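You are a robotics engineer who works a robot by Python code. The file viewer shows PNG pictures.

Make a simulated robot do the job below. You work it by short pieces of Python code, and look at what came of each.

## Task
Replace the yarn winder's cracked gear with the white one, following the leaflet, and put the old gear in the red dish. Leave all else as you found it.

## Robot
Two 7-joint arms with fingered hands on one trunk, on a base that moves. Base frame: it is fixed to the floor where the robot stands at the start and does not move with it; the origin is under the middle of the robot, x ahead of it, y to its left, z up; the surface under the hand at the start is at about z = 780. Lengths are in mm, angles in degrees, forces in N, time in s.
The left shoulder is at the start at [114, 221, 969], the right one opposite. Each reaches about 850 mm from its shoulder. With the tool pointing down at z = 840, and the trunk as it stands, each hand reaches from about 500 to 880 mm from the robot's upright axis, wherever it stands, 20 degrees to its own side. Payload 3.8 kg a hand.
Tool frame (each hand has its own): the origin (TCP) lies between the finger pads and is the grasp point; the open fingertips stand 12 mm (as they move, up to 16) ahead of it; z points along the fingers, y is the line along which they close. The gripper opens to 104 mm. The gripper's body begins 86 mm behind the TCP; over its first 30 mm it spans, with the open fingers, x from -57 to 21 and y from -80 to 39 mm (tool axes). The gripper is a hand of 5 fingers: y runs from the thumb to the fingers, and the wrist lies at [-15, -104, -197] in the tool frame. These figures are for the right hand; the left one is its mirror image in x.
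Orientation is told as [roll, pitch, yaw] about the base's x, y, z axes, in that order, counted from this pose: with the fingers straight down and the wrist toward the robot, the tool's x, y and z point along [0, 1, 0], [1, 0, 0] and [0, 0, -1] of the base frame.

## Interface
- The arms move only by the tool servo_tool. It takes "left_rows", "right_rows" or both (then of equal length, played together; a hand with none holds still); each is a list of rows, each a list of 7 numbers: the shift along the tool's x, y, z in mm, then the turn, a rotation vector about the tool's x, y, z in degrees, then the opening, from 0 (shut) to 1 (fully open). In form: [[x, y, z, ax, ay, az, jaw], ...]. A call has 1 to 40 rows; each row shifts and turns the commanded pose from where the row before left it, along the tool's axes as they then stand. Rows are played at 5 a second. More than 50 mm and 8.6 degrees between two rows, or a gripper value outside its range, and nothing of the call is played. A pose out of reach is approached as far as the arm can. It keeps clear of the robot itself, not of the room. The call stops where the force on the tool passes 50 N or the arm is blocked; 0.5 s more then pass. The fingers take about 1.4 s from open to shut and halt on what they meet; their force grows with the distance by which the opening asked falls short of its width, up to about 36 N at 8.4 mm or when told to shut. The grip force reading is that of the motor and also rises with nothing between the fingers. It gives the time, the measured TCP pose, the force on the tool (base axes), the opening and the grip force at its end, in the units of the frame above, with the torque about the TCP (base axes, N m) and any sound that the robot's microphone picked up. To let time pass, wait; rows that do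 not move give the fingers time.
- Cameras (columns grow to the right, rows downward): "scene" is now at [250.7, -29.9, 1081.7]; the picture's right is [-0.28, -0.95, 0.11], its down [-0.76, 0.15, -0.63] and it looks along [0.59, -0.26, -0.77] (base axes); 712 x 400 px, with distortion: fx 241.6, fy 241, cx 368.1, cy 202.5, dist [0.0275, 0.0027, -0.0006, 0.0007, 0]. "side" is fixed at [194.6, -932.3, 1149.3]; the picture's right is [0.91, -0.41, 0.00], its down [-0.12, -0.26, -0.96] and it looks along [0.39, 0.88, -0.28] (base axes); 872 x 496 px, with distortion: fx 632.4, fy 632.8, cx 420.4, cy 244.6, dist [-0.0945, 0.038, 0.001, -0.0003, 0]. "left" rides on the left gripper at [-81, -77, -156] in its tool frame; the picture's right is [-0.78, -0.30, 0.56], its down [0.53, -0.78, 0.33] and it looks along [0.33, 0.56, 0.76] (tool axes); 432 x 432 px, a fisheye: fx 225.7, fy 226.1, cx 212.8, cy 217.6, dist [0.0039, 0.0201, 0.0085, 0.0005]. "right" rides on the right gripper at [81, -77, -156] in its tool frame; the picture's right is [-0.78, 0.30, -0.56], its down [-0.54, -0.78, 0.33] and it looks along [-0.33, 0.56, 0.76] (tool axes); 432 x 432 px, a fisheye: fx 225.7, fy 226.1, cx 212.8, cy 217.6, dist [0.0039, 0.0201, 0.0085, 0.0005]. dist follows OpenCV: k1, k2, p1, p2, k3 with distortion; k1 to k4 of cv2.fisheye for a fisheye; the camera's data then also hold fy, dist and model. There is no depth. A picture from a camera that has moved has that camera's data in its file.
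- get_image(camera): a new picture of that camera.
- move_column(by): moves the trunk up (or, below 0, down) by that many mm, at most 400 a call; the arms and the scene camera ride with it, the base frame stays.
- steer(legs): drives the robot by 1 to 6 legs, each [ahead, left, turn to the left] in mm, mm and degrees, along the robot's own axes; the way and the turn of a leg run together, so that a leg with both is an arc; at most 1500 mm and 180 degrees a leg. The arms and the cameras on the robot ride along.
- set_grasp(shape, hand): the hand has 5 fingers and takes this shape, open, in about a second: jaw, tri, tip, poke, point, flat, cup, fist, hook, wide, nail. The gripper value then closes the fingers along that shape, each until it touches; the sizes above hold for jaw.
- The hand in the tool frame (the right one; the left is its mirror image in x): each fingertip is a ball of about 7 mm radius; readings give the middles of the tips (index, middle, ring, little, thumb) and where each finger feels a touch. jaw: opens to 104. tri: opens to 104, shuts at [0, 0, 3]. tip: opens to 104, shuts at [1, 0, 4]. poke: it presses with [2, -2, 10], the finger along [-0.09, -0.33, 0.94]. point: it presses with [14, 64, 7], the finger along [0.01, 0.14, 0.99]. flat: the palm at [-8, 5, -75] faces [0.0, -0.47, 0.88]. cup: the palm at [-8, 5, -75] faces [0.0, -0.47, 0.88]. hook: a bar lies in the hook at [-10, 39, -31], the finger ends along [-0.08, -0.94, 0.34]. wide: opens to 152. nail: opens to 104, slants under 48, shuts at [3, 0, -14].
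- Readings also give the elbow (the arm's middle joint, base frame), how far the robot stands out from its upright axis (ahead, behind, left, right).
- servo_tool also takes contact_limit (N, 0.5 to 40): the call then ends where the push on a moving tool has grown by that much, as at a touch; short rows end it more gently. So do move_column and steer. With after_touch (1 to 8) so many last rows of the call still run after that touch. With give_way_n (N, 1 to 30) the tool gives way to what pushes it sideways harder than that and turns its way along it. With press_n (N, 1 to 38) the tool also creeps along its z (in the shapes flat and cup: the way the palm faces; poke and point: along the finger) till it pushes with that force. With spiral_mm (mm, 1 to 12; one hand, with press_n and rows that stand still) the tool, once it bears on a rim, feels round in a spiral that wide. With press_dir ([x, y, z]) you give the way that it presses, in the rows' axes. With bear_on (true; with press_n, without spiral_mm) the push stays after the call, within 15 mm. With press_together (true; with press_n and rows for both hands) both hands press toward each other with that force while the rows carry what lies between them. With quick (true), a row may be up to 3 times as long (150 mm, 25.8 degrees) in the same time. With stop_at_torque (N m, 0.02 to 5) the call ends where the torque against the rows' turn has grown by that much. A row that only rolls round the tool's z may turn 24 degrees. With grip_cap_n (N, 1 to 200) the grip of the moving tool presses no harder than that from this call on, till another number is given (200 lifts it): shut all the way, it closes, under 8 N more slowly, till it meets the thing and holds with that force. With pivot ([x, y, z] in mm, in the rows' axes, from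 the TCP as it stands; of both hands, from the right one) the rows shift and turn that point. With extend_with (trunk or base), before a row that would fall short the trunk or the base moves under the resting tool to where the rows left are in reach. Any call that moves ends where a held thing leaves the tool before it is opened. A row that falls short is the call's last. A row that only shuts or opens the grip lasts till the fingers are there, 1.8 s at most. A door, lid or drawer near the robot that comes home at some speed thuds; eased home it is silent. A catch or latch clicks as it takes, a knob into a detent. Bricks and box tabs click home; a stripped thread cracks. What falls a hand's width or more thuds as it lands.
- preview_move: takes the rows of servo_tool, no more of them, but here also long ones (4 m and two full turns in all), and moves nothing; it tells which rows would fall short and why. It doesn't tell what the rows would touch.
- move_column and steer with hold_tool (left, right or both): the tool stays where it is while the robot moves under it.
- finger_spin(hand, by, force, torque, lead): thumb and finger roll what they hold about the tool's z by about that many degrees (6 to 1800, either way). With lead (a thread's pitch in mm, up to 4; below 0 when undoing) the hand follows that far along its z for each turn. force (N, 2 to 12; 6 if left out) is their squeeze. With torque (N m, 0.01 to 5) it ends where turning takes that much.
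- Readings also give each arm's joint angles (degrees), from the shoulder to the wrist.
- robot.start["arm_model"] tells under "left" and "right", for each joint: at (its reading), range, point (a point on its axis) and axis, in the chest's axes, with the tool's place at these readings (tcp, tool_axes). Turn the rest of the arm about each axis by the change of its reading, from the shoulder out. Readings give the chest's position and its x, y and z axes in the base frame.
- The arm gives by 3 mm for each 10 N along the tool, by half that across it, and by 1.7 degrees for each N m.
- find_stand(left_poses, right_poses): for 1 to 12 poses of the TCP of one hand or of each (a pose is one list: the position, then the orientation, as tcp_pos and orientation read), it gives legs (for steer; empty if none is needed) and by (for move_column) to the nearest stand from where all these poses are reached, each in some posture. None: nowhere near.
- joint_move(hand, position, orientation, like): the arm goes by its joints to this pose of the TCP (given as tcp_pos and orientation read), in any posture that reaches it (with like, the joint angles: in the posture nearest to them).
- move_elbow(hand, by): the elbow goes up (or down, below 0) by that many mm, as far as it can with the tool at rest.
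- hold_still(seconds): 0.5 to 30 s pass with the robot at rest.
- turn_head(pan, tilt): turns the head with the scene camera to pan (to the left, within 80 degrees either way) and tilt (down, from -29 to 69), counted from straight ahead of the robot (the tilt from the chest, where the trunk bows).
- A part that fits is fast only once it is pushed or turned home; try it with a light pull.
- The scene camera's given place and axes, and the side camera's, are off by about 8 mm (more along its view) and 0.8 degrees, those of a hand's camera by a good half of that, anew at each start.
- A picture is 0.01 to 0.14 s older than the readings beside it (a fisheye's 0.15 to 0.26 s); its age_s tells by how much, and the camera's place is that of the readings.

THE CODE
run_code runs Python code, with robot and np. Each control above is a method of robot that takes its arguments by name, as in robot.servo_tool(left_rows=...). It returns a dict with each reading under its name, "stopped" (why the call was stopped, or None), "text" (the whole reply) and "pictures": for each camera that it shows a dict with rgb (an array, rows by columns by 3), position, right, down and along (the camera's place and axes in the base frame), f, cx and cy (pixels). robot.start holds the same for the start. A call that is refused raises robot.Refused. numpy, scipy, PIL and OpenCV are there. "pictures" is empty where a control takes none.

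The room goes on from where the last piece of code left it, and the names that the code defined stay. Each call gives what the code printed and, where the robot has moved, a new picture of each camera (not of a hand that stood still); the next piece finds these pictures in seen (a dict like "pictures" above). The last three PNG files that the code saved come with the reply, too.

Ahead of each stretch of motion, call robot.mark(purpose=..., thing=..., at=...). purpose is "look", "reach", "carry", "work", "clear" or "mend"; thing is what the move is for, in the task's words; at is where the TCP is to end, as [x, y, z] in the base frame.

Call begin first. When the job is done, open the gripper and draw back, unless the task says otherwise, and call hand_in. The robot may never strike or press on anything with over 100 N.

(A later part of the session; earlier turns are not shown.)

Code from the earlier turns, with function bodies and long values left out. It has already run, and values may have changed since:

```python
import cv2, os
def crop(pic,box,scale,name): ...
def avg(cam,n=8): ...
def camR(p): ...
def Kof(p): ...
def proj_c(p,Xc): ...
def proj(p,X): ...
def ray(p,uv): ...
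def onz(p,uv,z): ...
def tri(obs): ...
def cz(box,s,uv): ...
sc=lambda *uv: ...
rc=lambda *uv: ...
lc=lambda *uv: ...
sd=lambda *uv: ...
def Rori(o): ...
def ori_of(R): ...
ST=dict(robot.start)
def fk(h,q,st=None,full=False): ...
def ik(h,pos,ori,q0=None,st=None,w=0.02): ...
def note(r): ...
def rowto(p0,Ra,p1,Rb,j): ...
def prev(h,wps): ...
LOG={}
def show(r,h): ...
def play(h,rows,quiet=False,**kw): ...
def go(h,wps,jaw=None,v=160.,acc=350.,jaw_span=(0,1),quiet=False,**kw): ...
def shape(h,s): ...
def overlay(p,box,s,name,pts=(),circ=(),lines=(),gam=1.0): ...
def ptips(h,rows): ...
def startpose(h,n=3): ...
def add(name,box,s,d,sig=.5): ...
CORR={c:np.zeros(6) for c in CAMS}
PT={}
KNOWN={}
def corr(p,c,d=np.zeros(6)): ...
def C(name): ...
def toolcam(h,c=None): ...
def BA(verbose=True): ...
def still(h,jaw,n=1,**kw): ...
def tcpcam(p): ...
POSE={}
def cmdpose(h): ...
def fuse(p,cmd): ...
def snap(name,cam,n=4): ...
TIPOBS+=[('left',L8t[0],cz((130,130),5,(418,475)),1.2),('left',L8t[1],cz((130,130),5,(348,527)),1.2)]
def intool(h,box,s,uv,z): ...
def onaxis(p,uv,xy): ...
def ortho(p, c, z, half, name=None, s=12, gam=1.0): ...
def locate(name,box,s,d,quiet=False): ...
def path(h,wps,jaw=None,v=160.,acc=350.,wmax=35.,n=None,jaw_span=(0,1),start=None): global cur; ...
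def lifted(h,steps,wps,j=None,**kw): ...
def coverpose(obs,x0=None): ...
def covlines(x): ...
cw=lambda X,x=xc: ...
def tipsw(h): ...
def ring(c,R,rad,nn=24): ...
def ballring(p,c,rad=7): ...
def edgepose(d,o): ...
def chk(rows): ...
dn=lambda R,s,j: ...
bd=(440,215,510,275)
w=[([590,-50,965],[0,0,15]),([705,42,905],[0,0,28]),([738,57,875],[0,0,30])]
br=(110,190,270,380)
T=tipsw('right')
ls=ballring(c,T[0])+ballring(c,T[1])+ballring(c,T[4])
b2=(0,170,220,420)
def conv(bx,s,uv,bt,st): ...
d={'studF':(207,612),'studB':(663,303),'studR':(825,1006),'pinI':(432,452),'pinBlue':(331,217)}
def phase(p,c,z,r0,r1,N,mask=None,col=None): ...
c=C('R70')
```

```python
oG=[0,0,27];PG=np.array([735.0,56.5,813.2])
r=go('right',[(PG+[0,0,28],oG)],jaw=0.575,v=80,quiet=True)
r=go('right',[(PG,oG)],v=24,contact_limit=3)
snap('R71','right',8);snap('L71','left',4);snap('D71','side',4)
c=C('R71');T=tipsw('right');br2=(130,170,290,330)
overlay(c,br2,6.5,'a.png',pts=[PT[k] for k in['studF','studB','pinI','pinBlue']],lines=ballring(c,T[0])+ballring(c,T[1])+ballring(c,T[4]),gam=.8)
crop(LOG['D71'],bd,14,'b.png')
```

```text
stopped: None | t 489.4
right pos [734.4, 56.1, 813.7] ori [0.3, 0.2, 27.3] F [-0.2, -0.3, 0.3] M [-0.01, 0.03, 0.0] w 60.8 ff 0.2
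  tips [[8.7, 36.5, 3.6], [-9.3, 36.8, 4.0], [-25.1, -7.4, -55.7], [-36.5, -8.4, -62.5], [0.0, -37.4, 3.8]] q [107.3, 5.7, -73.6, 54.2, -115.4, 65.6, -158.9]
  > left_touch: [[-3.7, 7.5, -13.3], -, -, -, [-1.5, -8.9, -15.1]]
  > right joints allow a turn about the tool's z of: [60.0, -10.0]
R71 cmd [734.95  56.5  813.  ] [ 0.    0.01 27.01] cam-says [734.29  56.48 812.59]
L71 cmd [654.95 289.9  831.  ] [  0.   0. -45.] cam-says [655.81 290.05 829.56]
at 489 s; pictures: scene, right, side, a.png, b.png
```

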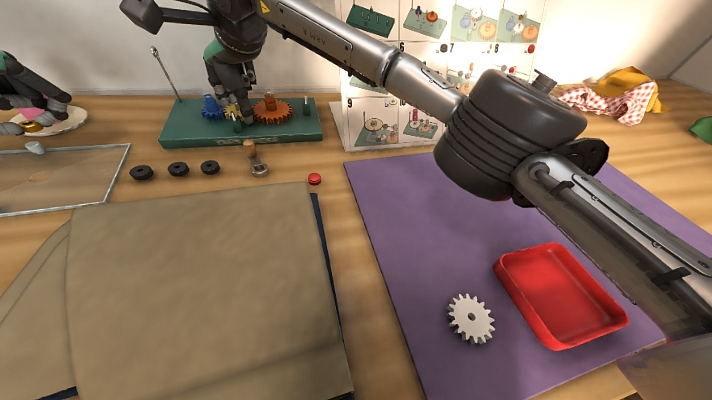

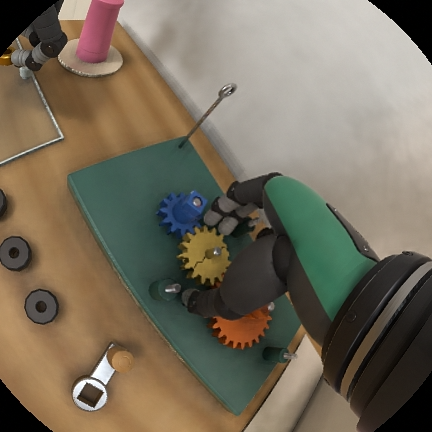

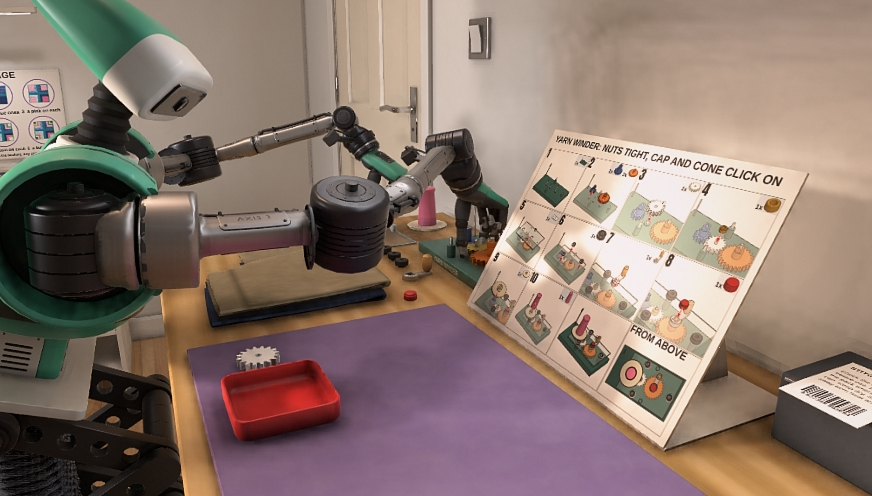

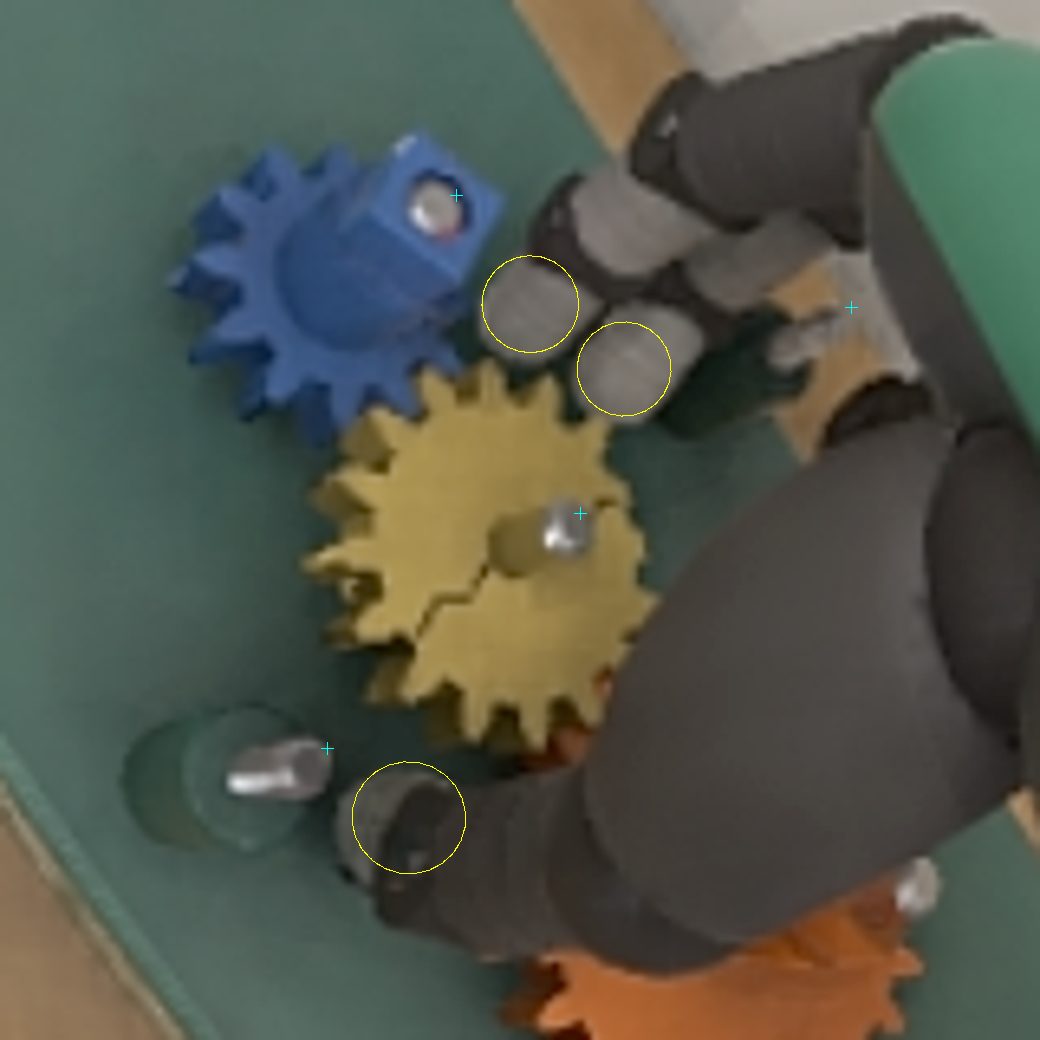

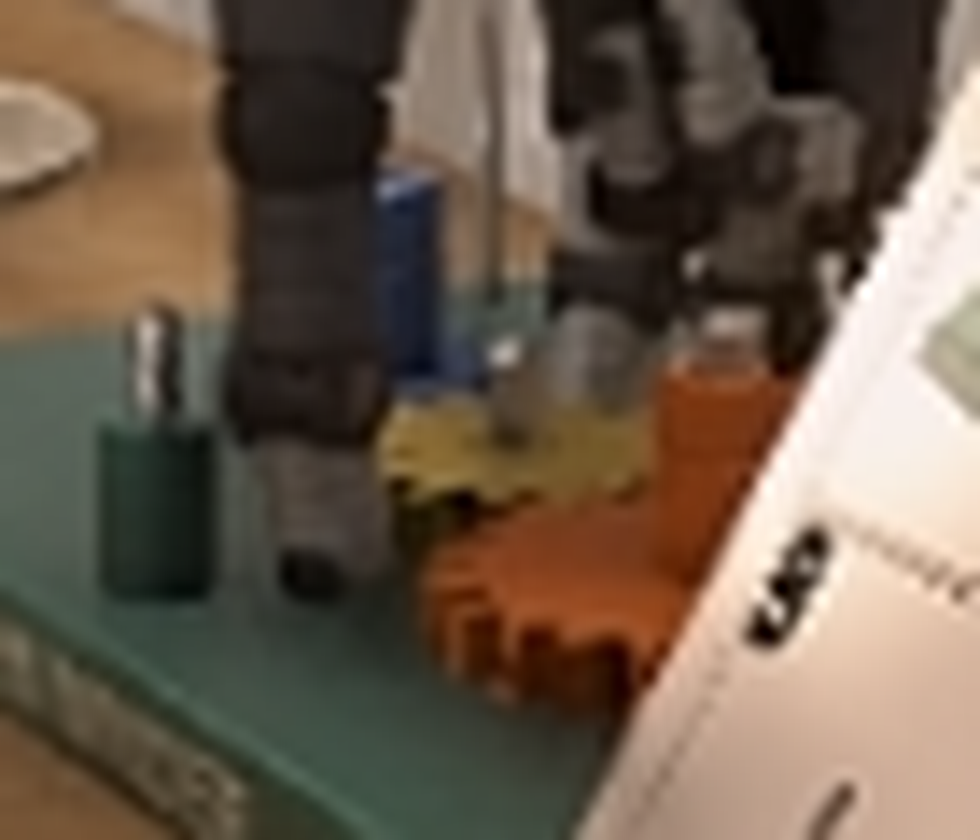

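```python
t,Rt=locate('R71',br2,6.5,{'studF':(303,766),'studB':(835,322),'pinI':(566,527),'pinBlue':(436,207),'pinO':(916,886)})
print('pin in tool',Rt.T@(PT['pinI']-t))
POSE['gear']=cmdpose('right');PINTOOL=Rt.T@(PT['pinI']-t)
r=play('right',[[0,0,0,0,0,0,.53],[0,0,0,0,0,0,.42],[0,0,0,0,0,0,.42]],grip_cap_n=8)
snap('R72','right',8);overlay(C('R72'),br2,6.5,'a.png',gam=.8)
```

```text
R71 shift [ 2.32  0.06  0.82  0.01 -0.12  0.04] res px [ 0.4 -0.   0.4 -0.4 -0.4  0.1  0.3  0.2 -0.3 -0.3]
  true TCP [737.33  56.56 814.11] [ 0.13 -0.01 27.24]  minus cmd [2.38 0.06 1.11]
pin in tool [  0.21   0.4  -11.69]
stopped: None | t 491.1
right pos [734.9, 56.5, 813.9] ori [0.3, 0.1, 27.3] F [2.4, 1.0, -0.3] M [-0.01, 0.01, 0.0] w 44.5 ff 5.0
  tips [[8.5, 28.9, 4.5], [-8.9, 32.4, 3.4], [-25.7, -7.0, -62.0], [-36.8, -7.8, -66.8], [-0.2, -28.1, 2.1]] q [107.3, 5.7, -73.5, 54.2, -115.4, 65.5, -158.9]
  > left_mean force: [-0.13, 0.15, -0.16]
  > left_touch: [[-4.2, 8.1, -12.9], -, -, -, [-2.0, -9.2, -14.9]]
  > right_mean force: [0.93, 0.31, 0.17]
  > right_touch: [[8.5, 25.2, 3.6], [-8.7, 27.5, 3.6], -, -, [-0.2, -23.6, 2.8]]
  > right joints allow a turn about the tool's z of: [60.0, -10.0]
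R72 cmd [735.   56.5 813. ] [ 0.01  0.01 27.01] cam-says [734.82  56.89 812.85]
at 491 s; pictures: scene, right, side, a.png
```

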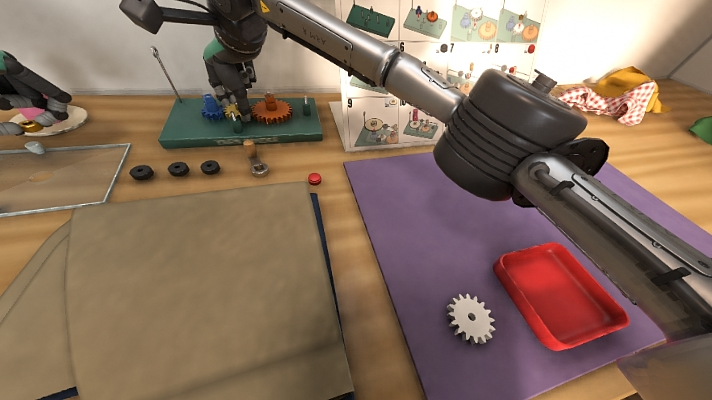

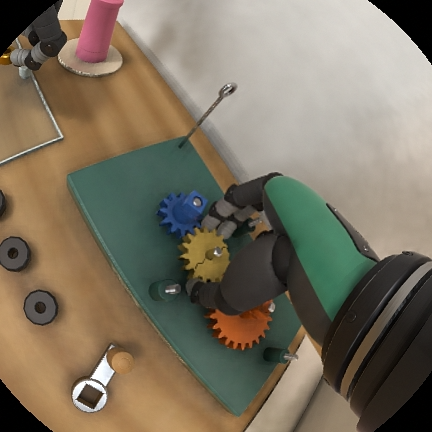

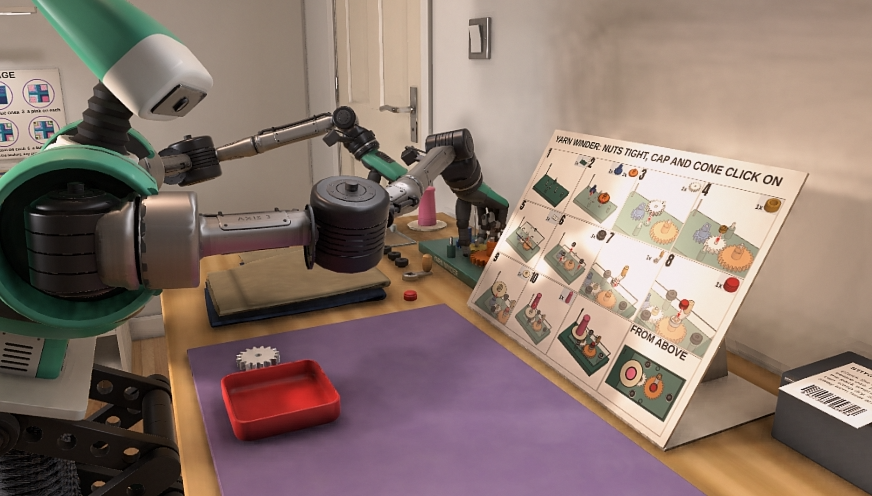

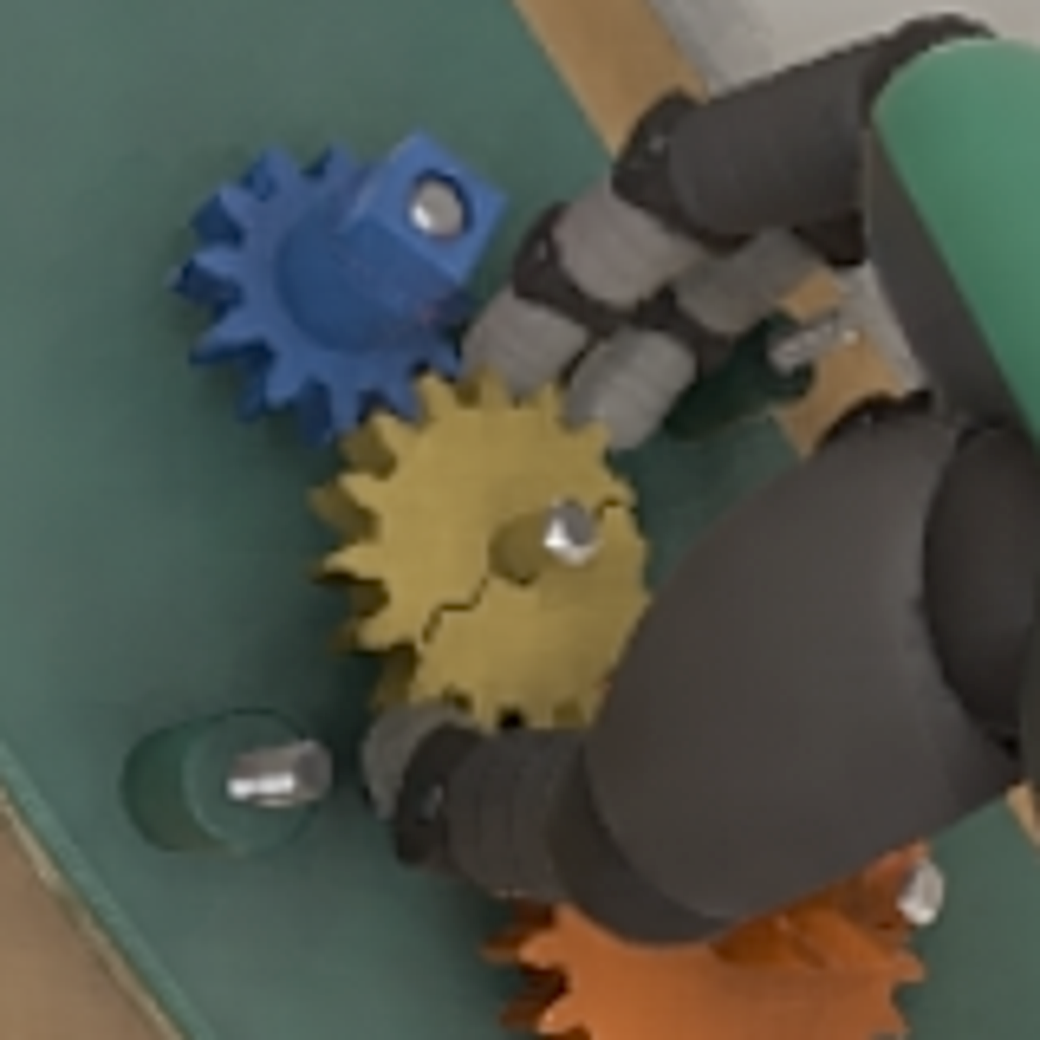

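```python
robot.mark(purpose='carry',thing='cracked gear',at=[288,-345,810])
r=play('right',[[0,0.9,0,0,0,0,.36],[0,0,-2,0,0,0,.36],[0,0,-4,0,0,0,.36],[0,0,-5,0,0,0,.36],[0,0,-5,0,0,0,.36],[0,0,-5,0,0,0,.36],[0,0,-5,0,0,0,.36],[0,0,-5,0,0,0,.36]],contact_limit=6)
snap('R73','right',8);snap('D73','side',4);overlay(C('R73'),br2,6.5,'a.png',gam=.8);crop(LOG['D73'],bd,14,'b.png')
```

```text
stopped: None | t 493.1
right pos [736.4, 56.1, 844.4] ori [0.3, 0.1, 27.3] F [0.3, 0.4, 0.4] M [-0.01, -0.01, -0.05] w 43.1 ff 8.1
  tips [[8.5, 28.9, 4.5], [-8.9, 32.4, 3.4], [-26.2, -5.1, -64.4], [-38.0, -5.8, -70.1], [1.6, -29.1, 3.1]] q [110.2, 4.8, -72.4, 52.5, -113.7, 67.9, -160.0]
  > left_touch: [[-4.4, 7.9, -13.2], -, -, -, [-2.1, -9.5, -15.3]]
  > right_touch: [[7.1, 25.5, 4.1], [-8.3, 26.5, 4.4], -, -, [-0.8, -25.3, 2.5]]
  > right joints allow a turn about the tool's z of: [60.0, 0.0]
R73 cmd [735.85  56.85 844.  ] [ 0.01  0.01 27.  ] cam-says [734.8   56.63 842.71]
at 493 s; pictures: scene, right, side, a.png, b.png
```

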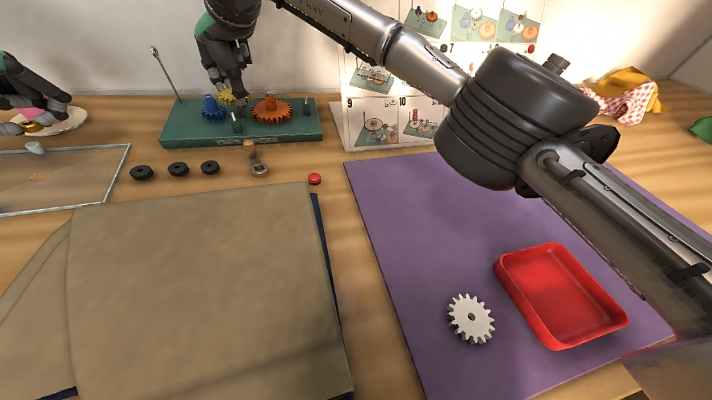

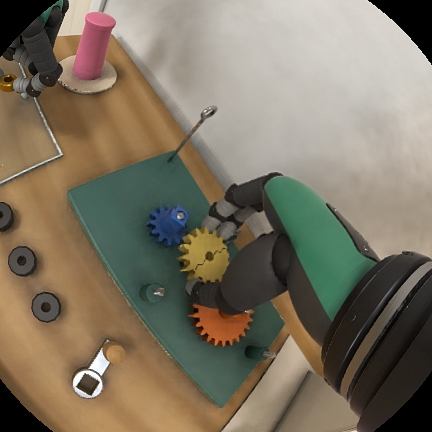

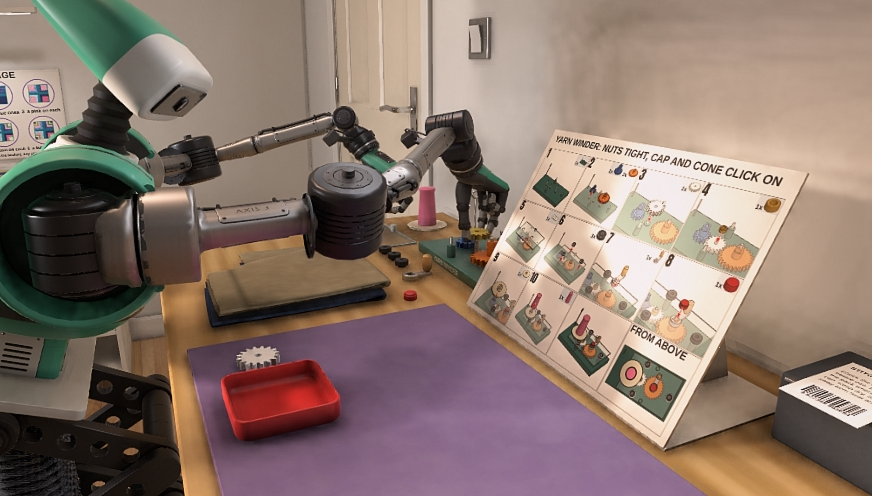

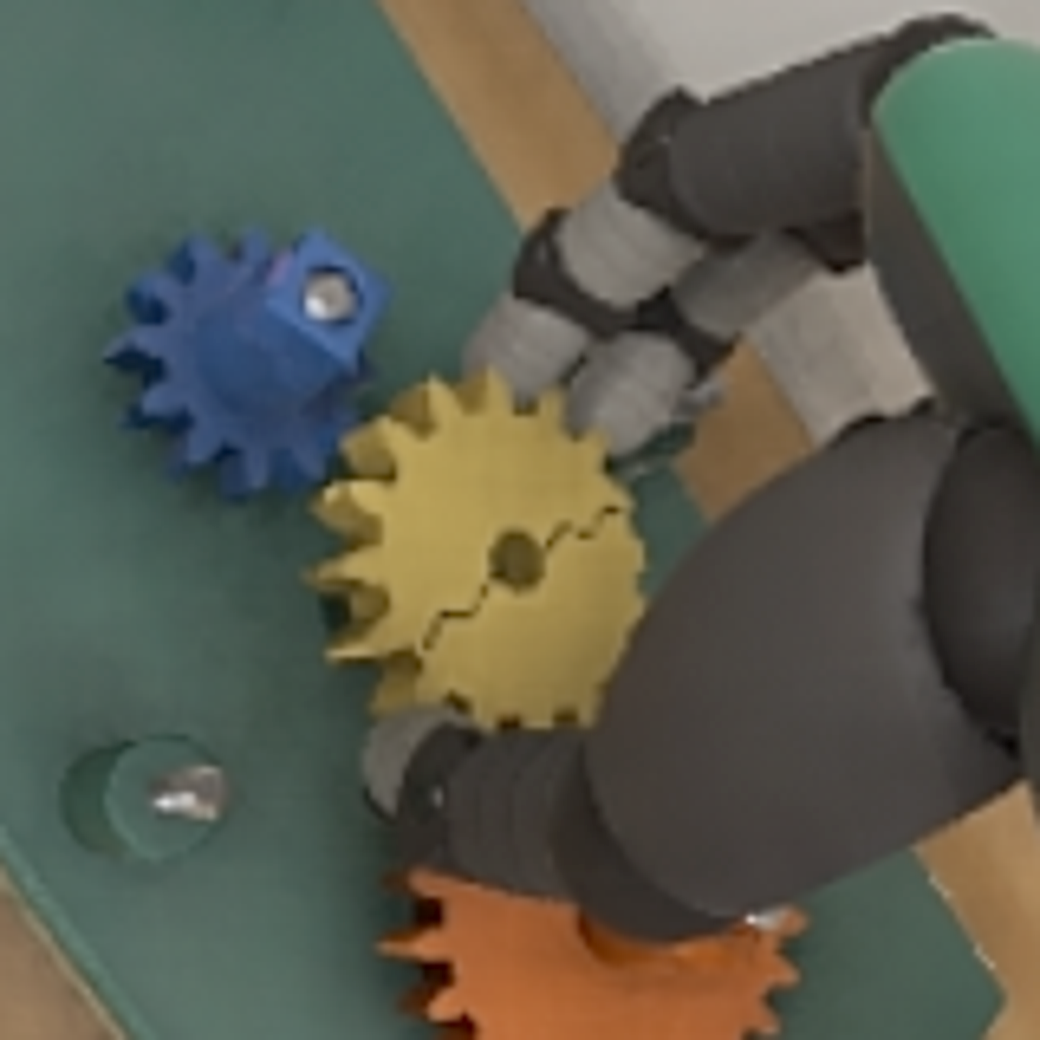

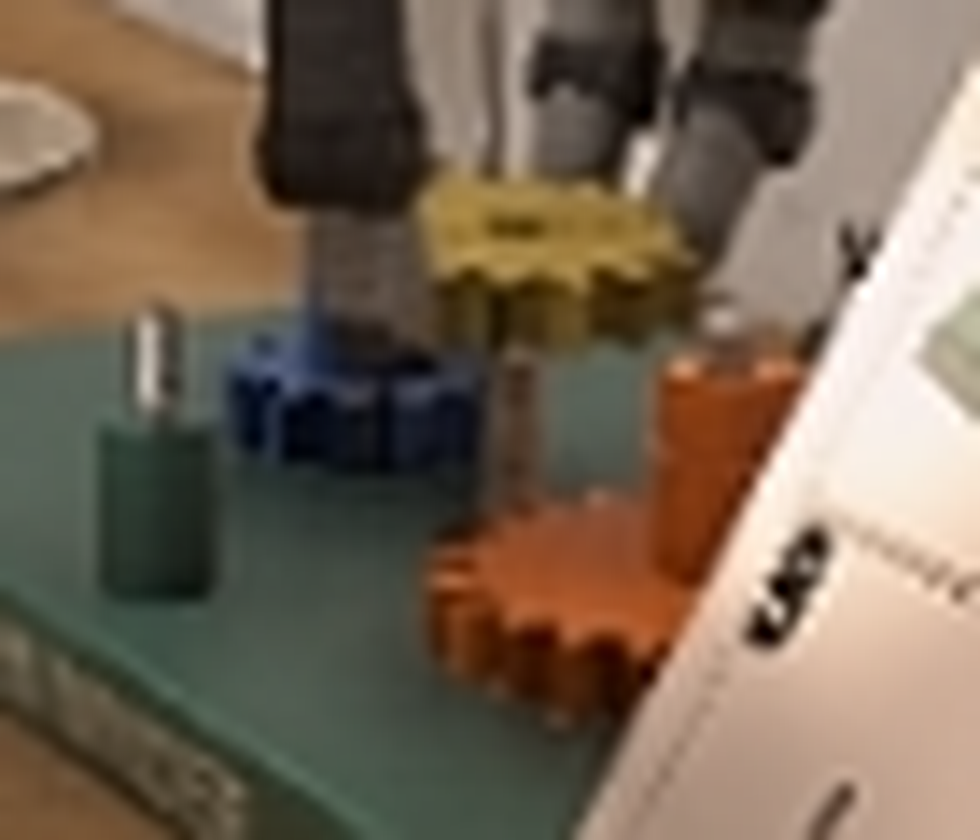

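```python
c=C('S69');b=(430,225,640,365)
crop(c,b,5,'a.png');crop(LOG['D69'],(210,335,350,450),7,'b.png')
ortho(c,(290.3,-198.4),796,42,'c.png',s=12)
for by_yaw in [-30,0,20,40]:
    for P_ in ([288,-345,800],[290,-198,795]):
        try:
            r=robot.find_stand(right_poses=[P_+[0,0,by_yaw]]);print(by_yaw,P_,r['text'][:200].replace('\n',' | '))
        except Exception as e: print(e)
print(robot.find_stand(right_poses=[[288,-345,800,0,0,0],[290,-198,795,0,0,0],[736,57,813,0,0,26]])['text'])
print({k:v for k,v in ST.items() if 'trunk' in k or 'chest' in k})
```

```text
-30 [288, -345, 800] legs: [] | by: 200.0
-30 [290, -198, 795] legs: [] | by: 200.0
0 [288, -345, 800] legs: [] | by: 200.0
0 [290, -198, 795] legs: [] | by: 200.0
20 [288, -345, 800] legs: [[0.0, 75.0, 0.0]] | by: 0.0
20 [290, -198, 795] legs: [] | by: 200.0
40 [288, -345, 800] legs: [] | by: 100.0
40 [290, -198, 795] legs: [] | by: 200.0
legs: [[-75.0, 75.0, 0.0], [0.0, 0.0, 60.0]]
by: 0.0
{'trunk travel left (down, up)': [-79.0, 377.0], 'chest position': [76.3, 0.5, 985.7], 'chest axes': [[0.9306, -0.0001, -0.3659], [0.0, 1.0, -0.0001], [0.3659, 0.0001, 0.9306]]}
at 493 s; pictures: scene, side, a.png, b.png, c.png
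```

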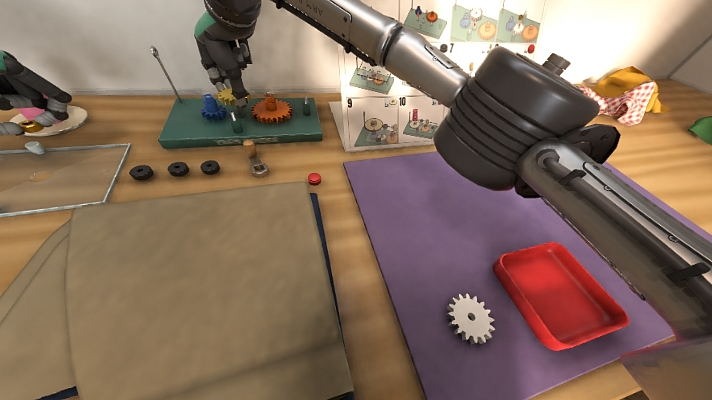

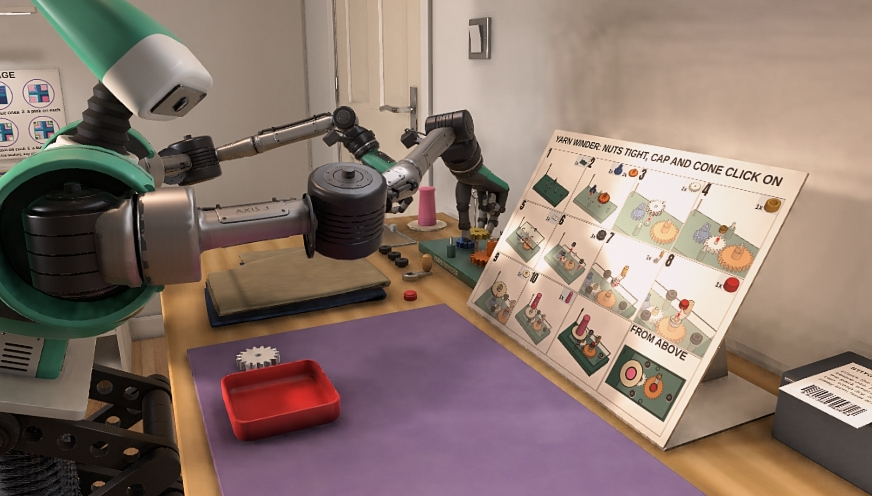

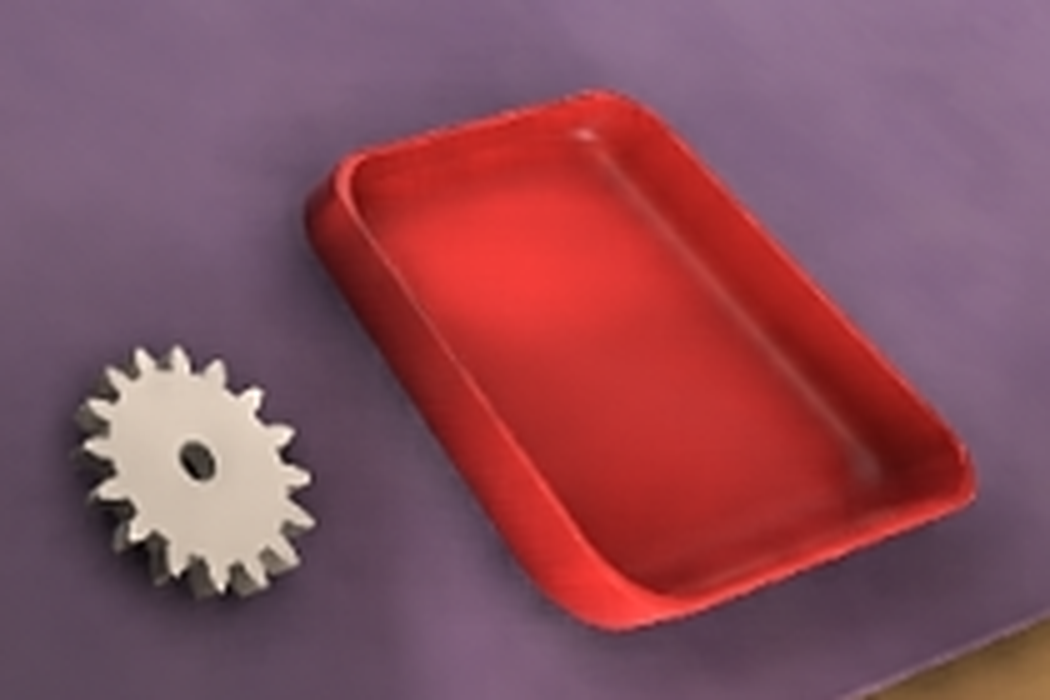

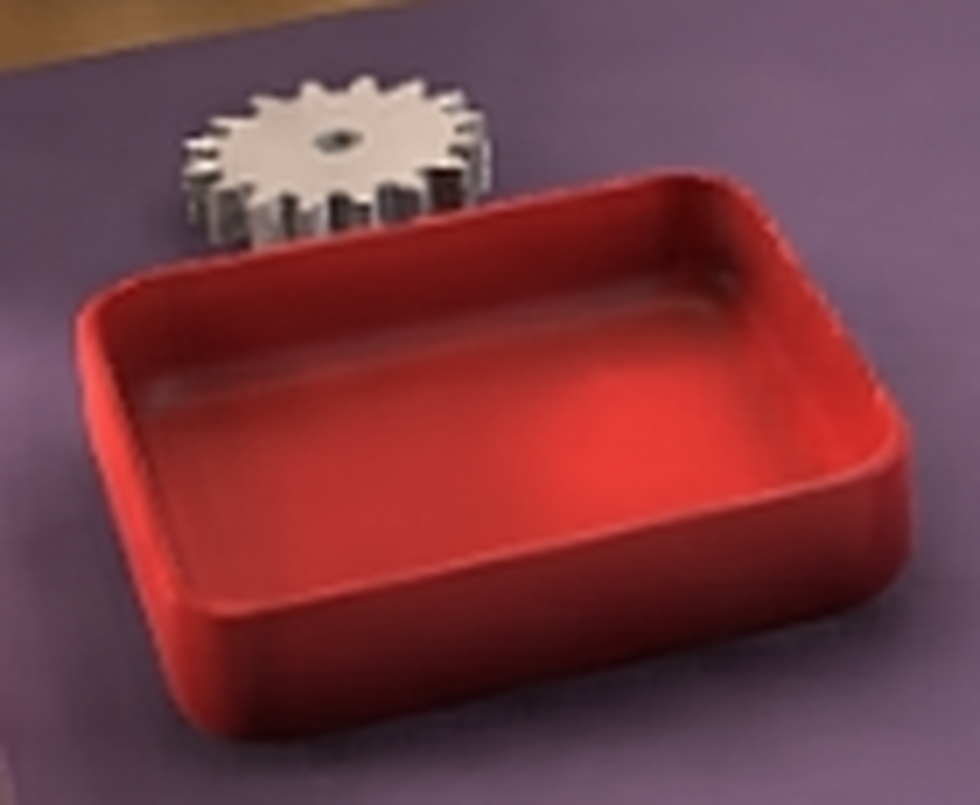

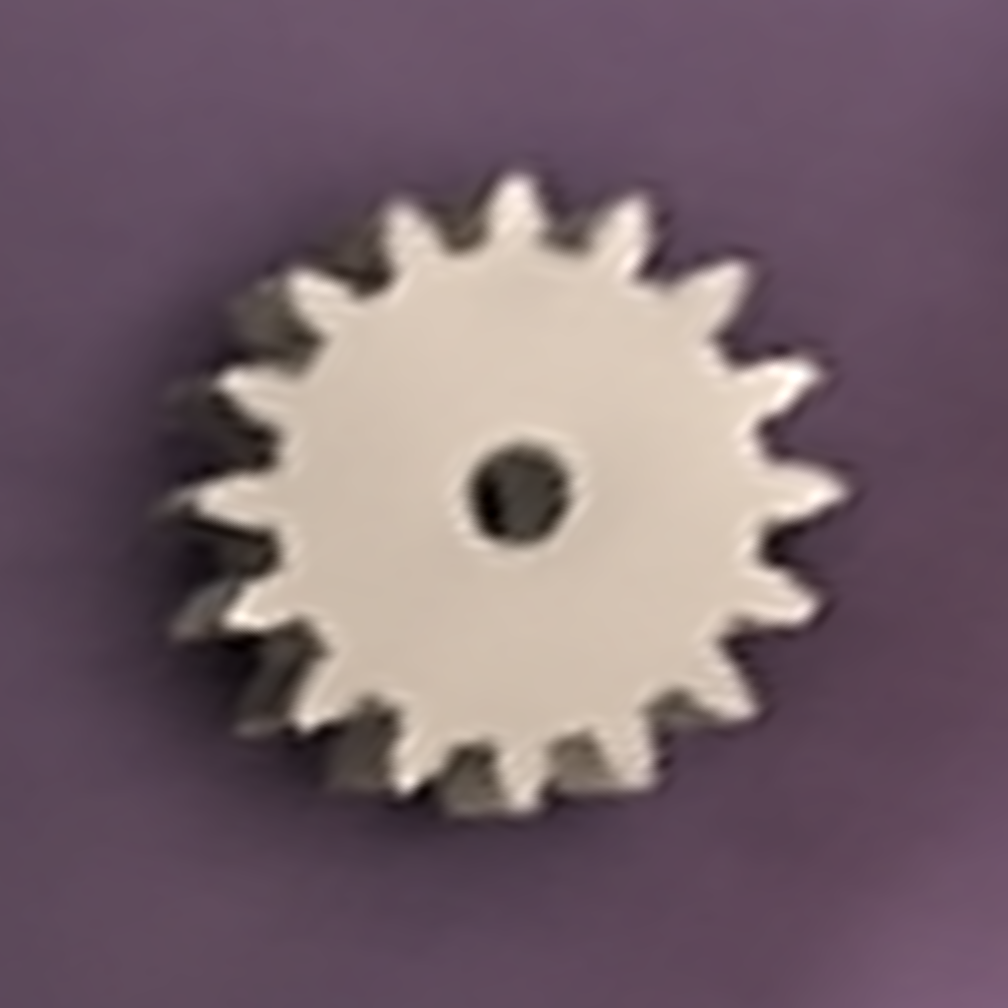

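```python
bS=(430,225,640,365);bD=(210,335,350,450)
cor=[tri([(C('S69'),cz(bS,5,a)),(C('D69'),cz(bD,7,b_))]) for a,b_ in [((345,160),(725,180)),((615,95),(900,445)),((970,480),(195,610)),((650,610),(90,300)),((198,461),(339,139))]]
for c_ in cor: print(c_)
am=robot.start['arm_model']['right'];print(am)
print(prev('right',[([736,57,885],[0,0,27]),([560,-100,900],[0,0,10]),([450,-280,860],[0,0,0])]))
print(prev('right',[([736,57,885],[0,0,27]),([560,-100,900],[0,0,10]),([450,-280,860],[0,0,0]),([288,-345,800],[0,0,0])]))
print(prev('right',[([736,57,885],[0,0,27]),([560,-100,900],[0,0,10]),([450,-280,860],[0,0,0]),([290,-198,795],[0,0,-11])]))
```

```text
(array([ 343.61, -271.13,  812.74]), [1.2, 1.2])
(array([ 344.88, -364.94,  811.62]), [0.6, 0.6])
(array([ 241.45, -367.4 ,  811.12]), [0.7, 0.7])
(array([ 239.33, -269.61,  812.05]), [0.4, 0.4])
(array([ 290.31, -198.56,  798.1 ]), [0.4, 0.4])
{'at': [110.45, 52.12, -40.69, 117.88, -103.11, 115.04, -127.08], 'range': [[-66.0, 170.0], [-23.0, 147.0], [-147.0, 147.0], [2.0, 144.0], [-164.0, 164.0], [-115.0, 115.0], [-172.0, 172.0]], 'point': [[39.6, -152.1, 0.1], [39.6, -221.1, 0.1], [90.0, -290.3, 19.0], [214.0, -439.8, 89.2], [223.9, -379.0, 179.2], [206.7, -217.8, 332.3], [253.6, -217.8, 303.7]], 'axis': [[0.0, -1.0, 0.0], [0.3497, 0.0, -0.9369], [0.5753, -0.7893, 0.2147], [-0.7887, -0.4656, 0.4015], [-0.0773, 0.7229, 0.6866], [-0.4152, 0.6028, -0.6814], [0.8539, 0.0, -0.5204]], 'slides': [False, False, False, False, False, False, False], 'tcp': [376.5, -202.8, 187.5], 'tool_axes': [[-0.0001, 1.0, -0.0002], [0.9295, 0.0002, 0.3688], [0.3688, -0.0002, -0.9295]]}
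every row is in reach
right fingertips at the last pose, as now bent (base frame): [[479.0, -271.0, 856.0], [482.0, -289.0, 856.0], [445.0, -305.0, 925.0], [445.0, -317.0, 930.0], [421.0, -280.0, 857.0]]
right hand would fall short: row 4 (row 4: joint 4 at its end (1 is at the shoulder); short by 173.0 mm and 0.0 degrees; the last pose is in reach with the trunk moved by 200.0 mm; with extend_with the robot looks for a place from which the rows are in reach)
right fingertips at the last pose, as now bent (base frame): [[317.0, -336.0, 796.0], [320.0, -354.0, 796.0], [283.0, -370.0, 865.0], [283.0, -382.0, 870.0], [259.0, -345.0, 797.0]]
right hand would fall short: row 4 (row 4: joint 4 at its end (1 is at the shoulder); short by 183.0 mm and 10.0 degrees; the last pose is in reach with the trunk moved by 200.0 mm; with extend_with the robot looks for a place from which the rows are in reach)
right fingertips at the last pose, as now bent (base frame): [[320.0, -195.0, 791.0], [320.0, -213.0, 791.0], [280.0, -222.0, 860.0], [278.0, -233.0, 865.0], [261.0, -193.0, 792.0]]
at 493 s; pictures: scene, side
```

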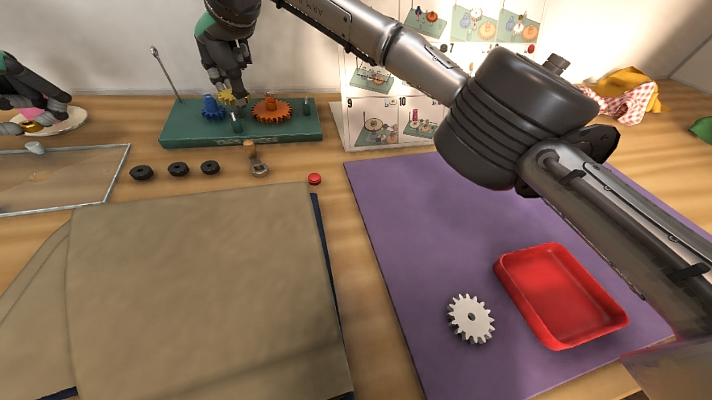

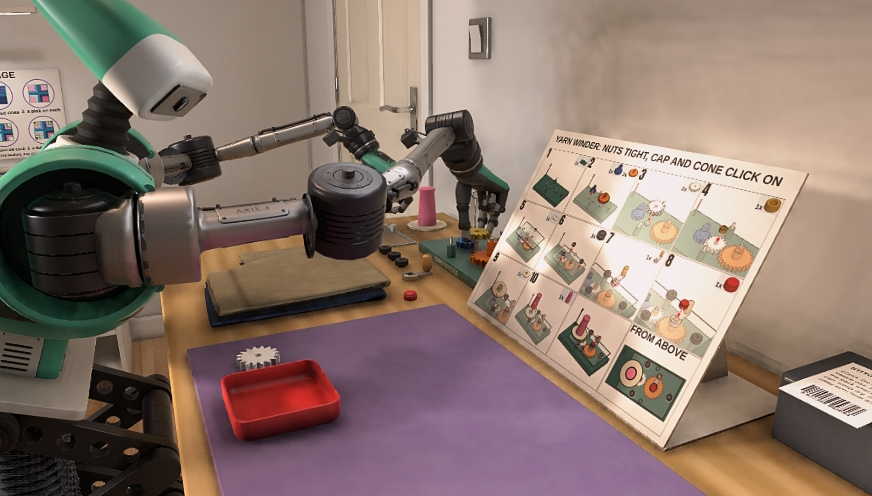

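```python
robot.mark(purpose='carry',thing='cracked gear',at=[292,-318,803])
w=[([734,56,872],[0,0,27]),([690,25,895],[0,0,23]),([560,-110,900],[0,0,8]),([450,-280,865],[0,0,-3])]
rows=path('right',w,v=220,acc=350);print(robot.preview_move(right_rows=rows)['text'])
r=play('right',rows)
r=robot.move_column(by=220,hold_tool='both');note(r);show(r,['left','right'])
print({k:v for k,v in ST.items() if 'trunk' in k or 'chest' in k})
print(prev('right',[([300,-316,850],[0,0,-5]),([292,-318,800],[0,0,-5]),([292,-318,850],[0,0,-5]),([290,-198,840],[0,0,-11]),([290,-198,795],[0,0,-11])]))
```

```text
every row is in reach
right fingertips at the last pose, as now bent (base frame): [[479.0, -272.0, 861.0], [481.0, -291.0, 861.0], [444.0, -305.0, 930.0], [443.0, -317.0, 935.0], [421.0, -278.0, 862.0]]
stopped: None | t 496.6
right pos [449.8, -279.6, 864.3] ori [0.1, 0.3, -2.9] F [-0.4, 0.7, -0.5] M [0.01, -0.03, -0.03] w 43.0 ff 7.7
  tips [[8.1, 29.3, 4.0], [-8.9, 32.4, 3.4], [-26.2, -5.1, -64.4], [-38.0, -5.8, -70.1], [1.6, -29.1, 3.1]] q [99.2, 94.9, -57.4, 142.2, -101.6, 78.5, -127.7]
  > left_touch: [[-4.0, 7.2, -12.4], -, -, -, [-1.7, -9.8, -14.3]]
  > right_touch: [[6.3, 26.2, 3.7], [-7.9, 27.2, 4.1], -, -, [-1.1, -24.7, 3.5]]
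  > right joints allow a turn about the tool's z of: [40.0, -30.0]
stopped: None | t 500.5
left pos [656.0, 290.9, 830.5] ori [-0.1, 0.1, -44.9] F [1.1, -0.4, -0.2] M [-0.01, -0.01, -0.04] w 12.6 ff 5.2
  tips [[-3.4, 12.8, -14.4], [9.3, -2.4, -56.9], [24.4, -5.3, -63.4], [37.4, -5.9, -69.2], [-2.8, -14.7, -15.0]] q [69.9, 28.9, -72.0, 28.6, 108.1, -52.4, -62.0]
right pos [449.9, -279.9, 864.0] ori [0.1, 0.1, -2.9] F [0.5, 0.3, -0.5] M [0.02, -0.01, -0.01] w 42.4 ff 7.7
  tips [[8.5, 29.0, 4.2], [-8.8, 31.0, 3.9], [-26.2, -5.1, -64.4], [-38.0, -5.8, -70.1], [1.6, -29.1, 3.1]] q [67.6, 76.2, -90.8, 120.5, -145.8, 51.5, -111.3]
  > left_touch: [[-4.6, 8.1, -12.8], -, -, -, [-3.0, -9.1, -14.7]]
  > right_touch: [[7.9, 25.4, 3.6], [-7.1, 27.0, 4.1], -, -, [-0.5, -25.7, 3.0]]
{'trunk travel left (down, up)': [-299.0, 157.0], 'chest position': [-9.5, 0.1, 1226.6], 'chest axes': [[0.9977, 0.0, -0.0683], [0.0, 1.0, 0.0], [0.0683, 0.0, 0.9977]]}
right hand would fall short: row 4, 5 (row 4: joint 4, 5 at its end (1 is at the shoulder); short by 96.0 mm and 5.0 degrees; another posture of the arm reaches the last pose; with extend_with the robot looks for a place from which the rows are in reach)
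right fingertips at the last pose, as now bent (base frame): [[320.0, -195.0, 791.0], [319.0, -213.0, 791.0], [280.0, -221.0, 860.0], [278.0, -233.0, 865.0], [261.0, -192.0, 792.0]]
at 501 s; pictures: scene, right, side
```

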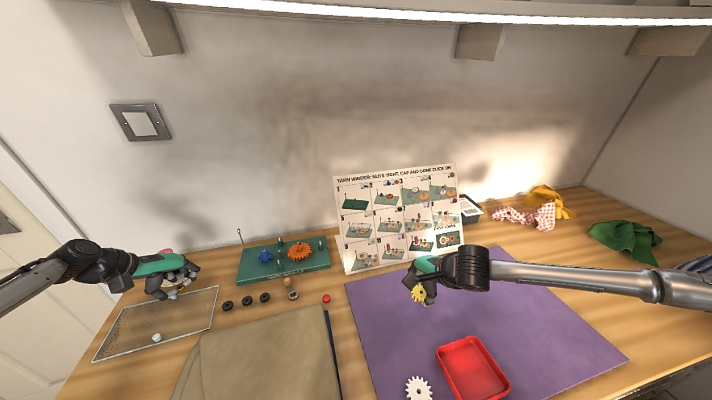

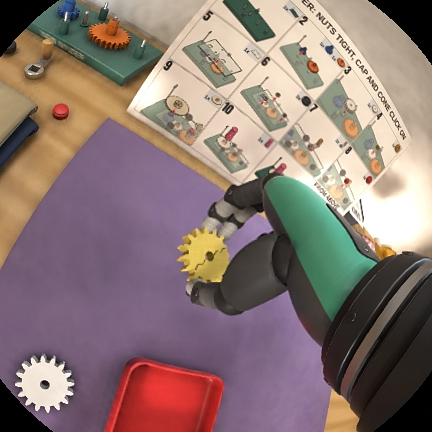

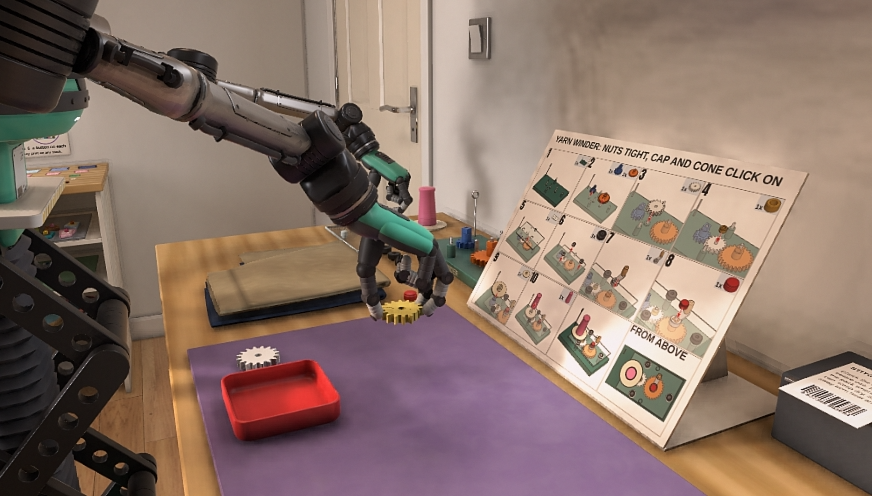

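```python
snap('R74','right',8);snap('S74','scene',6)
for yd in [-5,10,25]:
  for ps in [-33,-11,12,34,57,79]:
    t=prev('right',[([300,-316,850],[0,0,yd]),([292,-318,800],[0,0,yd]),([292,-318,850],[0,0,yd]),([290,-198,840],[0,0,ps]),([290,-198,797],[0,0,ps])]).split('\nright fingertips')[0]
    print(yd,ps,t[:230])
q=np.array(ST['right_joint angles'])
for ps in [-33,-11,12,34,57]:
    qq,e_=ik('right',np.array([290,-198,798.]),[0,0,ps],q0=q);print(ps,qq.round(0),round(e_,1))
```

```text
R74 cmd [ 449.7 -280.4  865. ] [ 0.    0.   -2.99] cam-says [ 447.46 -280.28  863.79]
-5 -33 right hand would fall short: row 4, 5 (row 4: joint 4, 5 at its end (1 is at the shoulder); short by 105.0 mm and 24.0 degrees; another posture of the arm reaches the last pose; with extend_with the robot looks for a place from wh
-5 -11 right hand would fall short: row 4, 5 (row 4: joint 4, 5 at its end (1 is at the shoulder); short by 96.0 mm and 5.0 degrees; another posture of the arm reaches the last pose; with extend_with the robot looks for a place from whic
-5 12 right hand would fall short: row 4, 5 (row 4: joint 4, 5 at its end (1 is at the shoulder); short by 71.0 mm and 10.0 degrees; another posture of the arm reaches the last pose; with extend_with the robot looks for a place from whi
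-5 34 every row is in reach
-5 57 every row is in reach
-5 79 right hand would fall short: row 4, 5 (row 4: joint 1, 7 at its end (1 is at the shoulder); short by 60.0 mm and 44.0 degrees; another posture of the arm reaches the last pose; with extend_with the robot looks for a place from whi
10 -33 right hand would fall short: row 4, 5 (row 4: joint 4, 5 at its end (1 is at the shoulder); short by 86.0 mm and 31.0 degrees; another posture of the arm reaches the last pose; with extend_with the robot looks for a place from whi
10 -11 right hand would fall short: row 4, 5 (row 4: joint 4, 5 at its end (1 is at the shoulder); short by 71.0 mm and 12.0 degrees; another posture of the arm reaches the last pose; with extend_with the robot looks for a place from whi
10 12 right hand would fall short: row 4, 5 (row 4: joint 4, 5, 7 at its end (1 is at the shoulder); short by 11.0 mm and 1.0 degrees; another posture of the arm reaches the last pose; with extend_with the robot looks for a place from w
10 34 every row is in reach
10 57 right hand would fall short: row 4 (row 4: joint 1, 7 at its end (1 is at the shoulder); short by 28.0 mm and 12.0 degrees; another posture of the arm reaches the last pose; with extend_with the robot looks for a place from which 
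10 79 right hand would fall short: row 4, 5 (row 4: joint 1, 7 at its end (1 is at the shoulder); short by 86.0 mm and 50.0 degrees; another posture of the arm reaches the last pose; with extend_with the robot looks for a place from whi
25 -33 right hand would fall short: row 4, 5 (row 4: joint 3, 4, 5 at its end (1 is at the shoulder); short by 81.0 mm and 39.0 degrees; another posture of the arm reaches the last pose; with extend_with the robot looks for a place from 
25 -11 right hand would fall short: row 4, 5 (row 4: joint 3, 4, 5 at its end (1 is at the shoulder); short by 71.0 mm and 21.0 degrees; another posture of the arm reaches the last pose; with extend_with the robot looks for a place from 
25 12 right hand would fall short: row 4, 5 (row 4: joint 3, 4, 5 at its end (1 is at the shoulder); short by 49.0 mm and 5.0 degrees; another posture of the arm reaches the last pose; with extend_with the robot looks for a place from w
25 34 every row is in reach
25 57 every row is in reach
25 79 every row is in reach
-33 [  83.   51. -134.  136. -163.   90.  -40.] 0.1
-11 [  97.   49. -146.  137. -163.   75.  -54.] 21.4
12 [ -36.   28.   -1.  137. -163.   56. -171.] 11.0
34 [   1.   81.  -47.  134. -163.   34. -136.] 0.3
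57 [  90.   81. -135.  129. -133.   18. -171.] 0.1
at 501 s; pictures: scene, side
```

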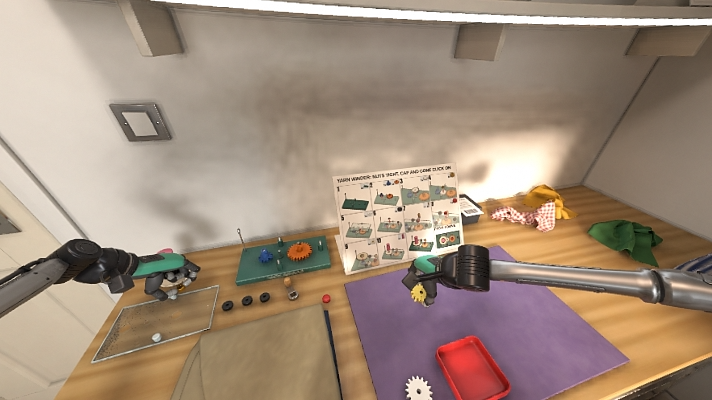

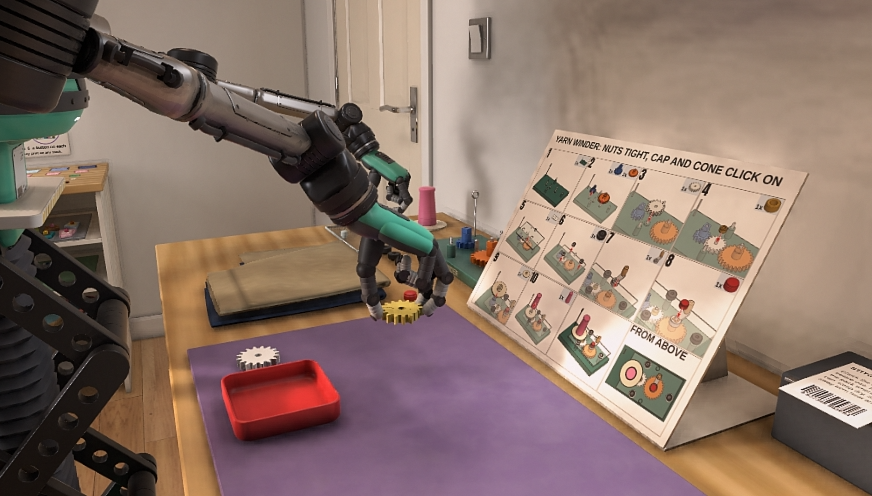

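```python
c=C('R74');print(onz(c,(45,384.5),798))
w=[([370,-305,858],[0,0,12]),([300,-318,840],[0,0,26]),([292,-318,814],[0,0,28])]
rows=path('right',w,v=150,acc=300);print(robot.preview_move(right_rows=rows)['text'])
r=play('right',rows)
snap('R75','right',8);crop(LOG['R75'],(0,130,330,400),3.2,'a.png')
```

```text
[ 289.03 -199.86  798.  ]
every row is in reach
right fingertips at the last pose, as now bent (base frame): [[313.0, -296.0, 810.0], [324.0, -311.0, 810.0], [299.0, -342.0, 879.0], [305.0, -353.0, 884.0], [266.0, -331.0, 811.0]]
stopped: None | t 502.9
right pos [292.2, -317.9, 813.3] ori [0.1, 0.1, 27.8] F [0.0, -0.7, -0.5] M [-0.02, 0.0, -0.01] w 42.4 ff 7.5
  tips [[8.5, 29.0, 4.2], [-8.8, 31.0, 3.9], [-26.2, -5.1, -64.4], [-38.0, -5.8, -70.1], [1.6, -29.1, 3.1]] q [55.0, 101.0, -100.4, 130.0, -149.2, 15.0, -142.6]
  > left_touch: [[-3.8, 8.0, -13.4], -, -, -, [-3.6, -9.1, -15.1]]
  > right_touch: [[7.8, 26.7, 4.3], [-8.0, 27.6, 3.9], -, -, [-0.7, -25.1, 2.7]]
  > right joints allow a turn about the tool's z of: [10.0, 0.0]
R75 cmd [ 292.   -317.55  814.  ] [ 0.    0.   27.98] cam-says [ 290.91 -317.4   812.93]
at 503 s; pictures: scene, right, side, a.png
```

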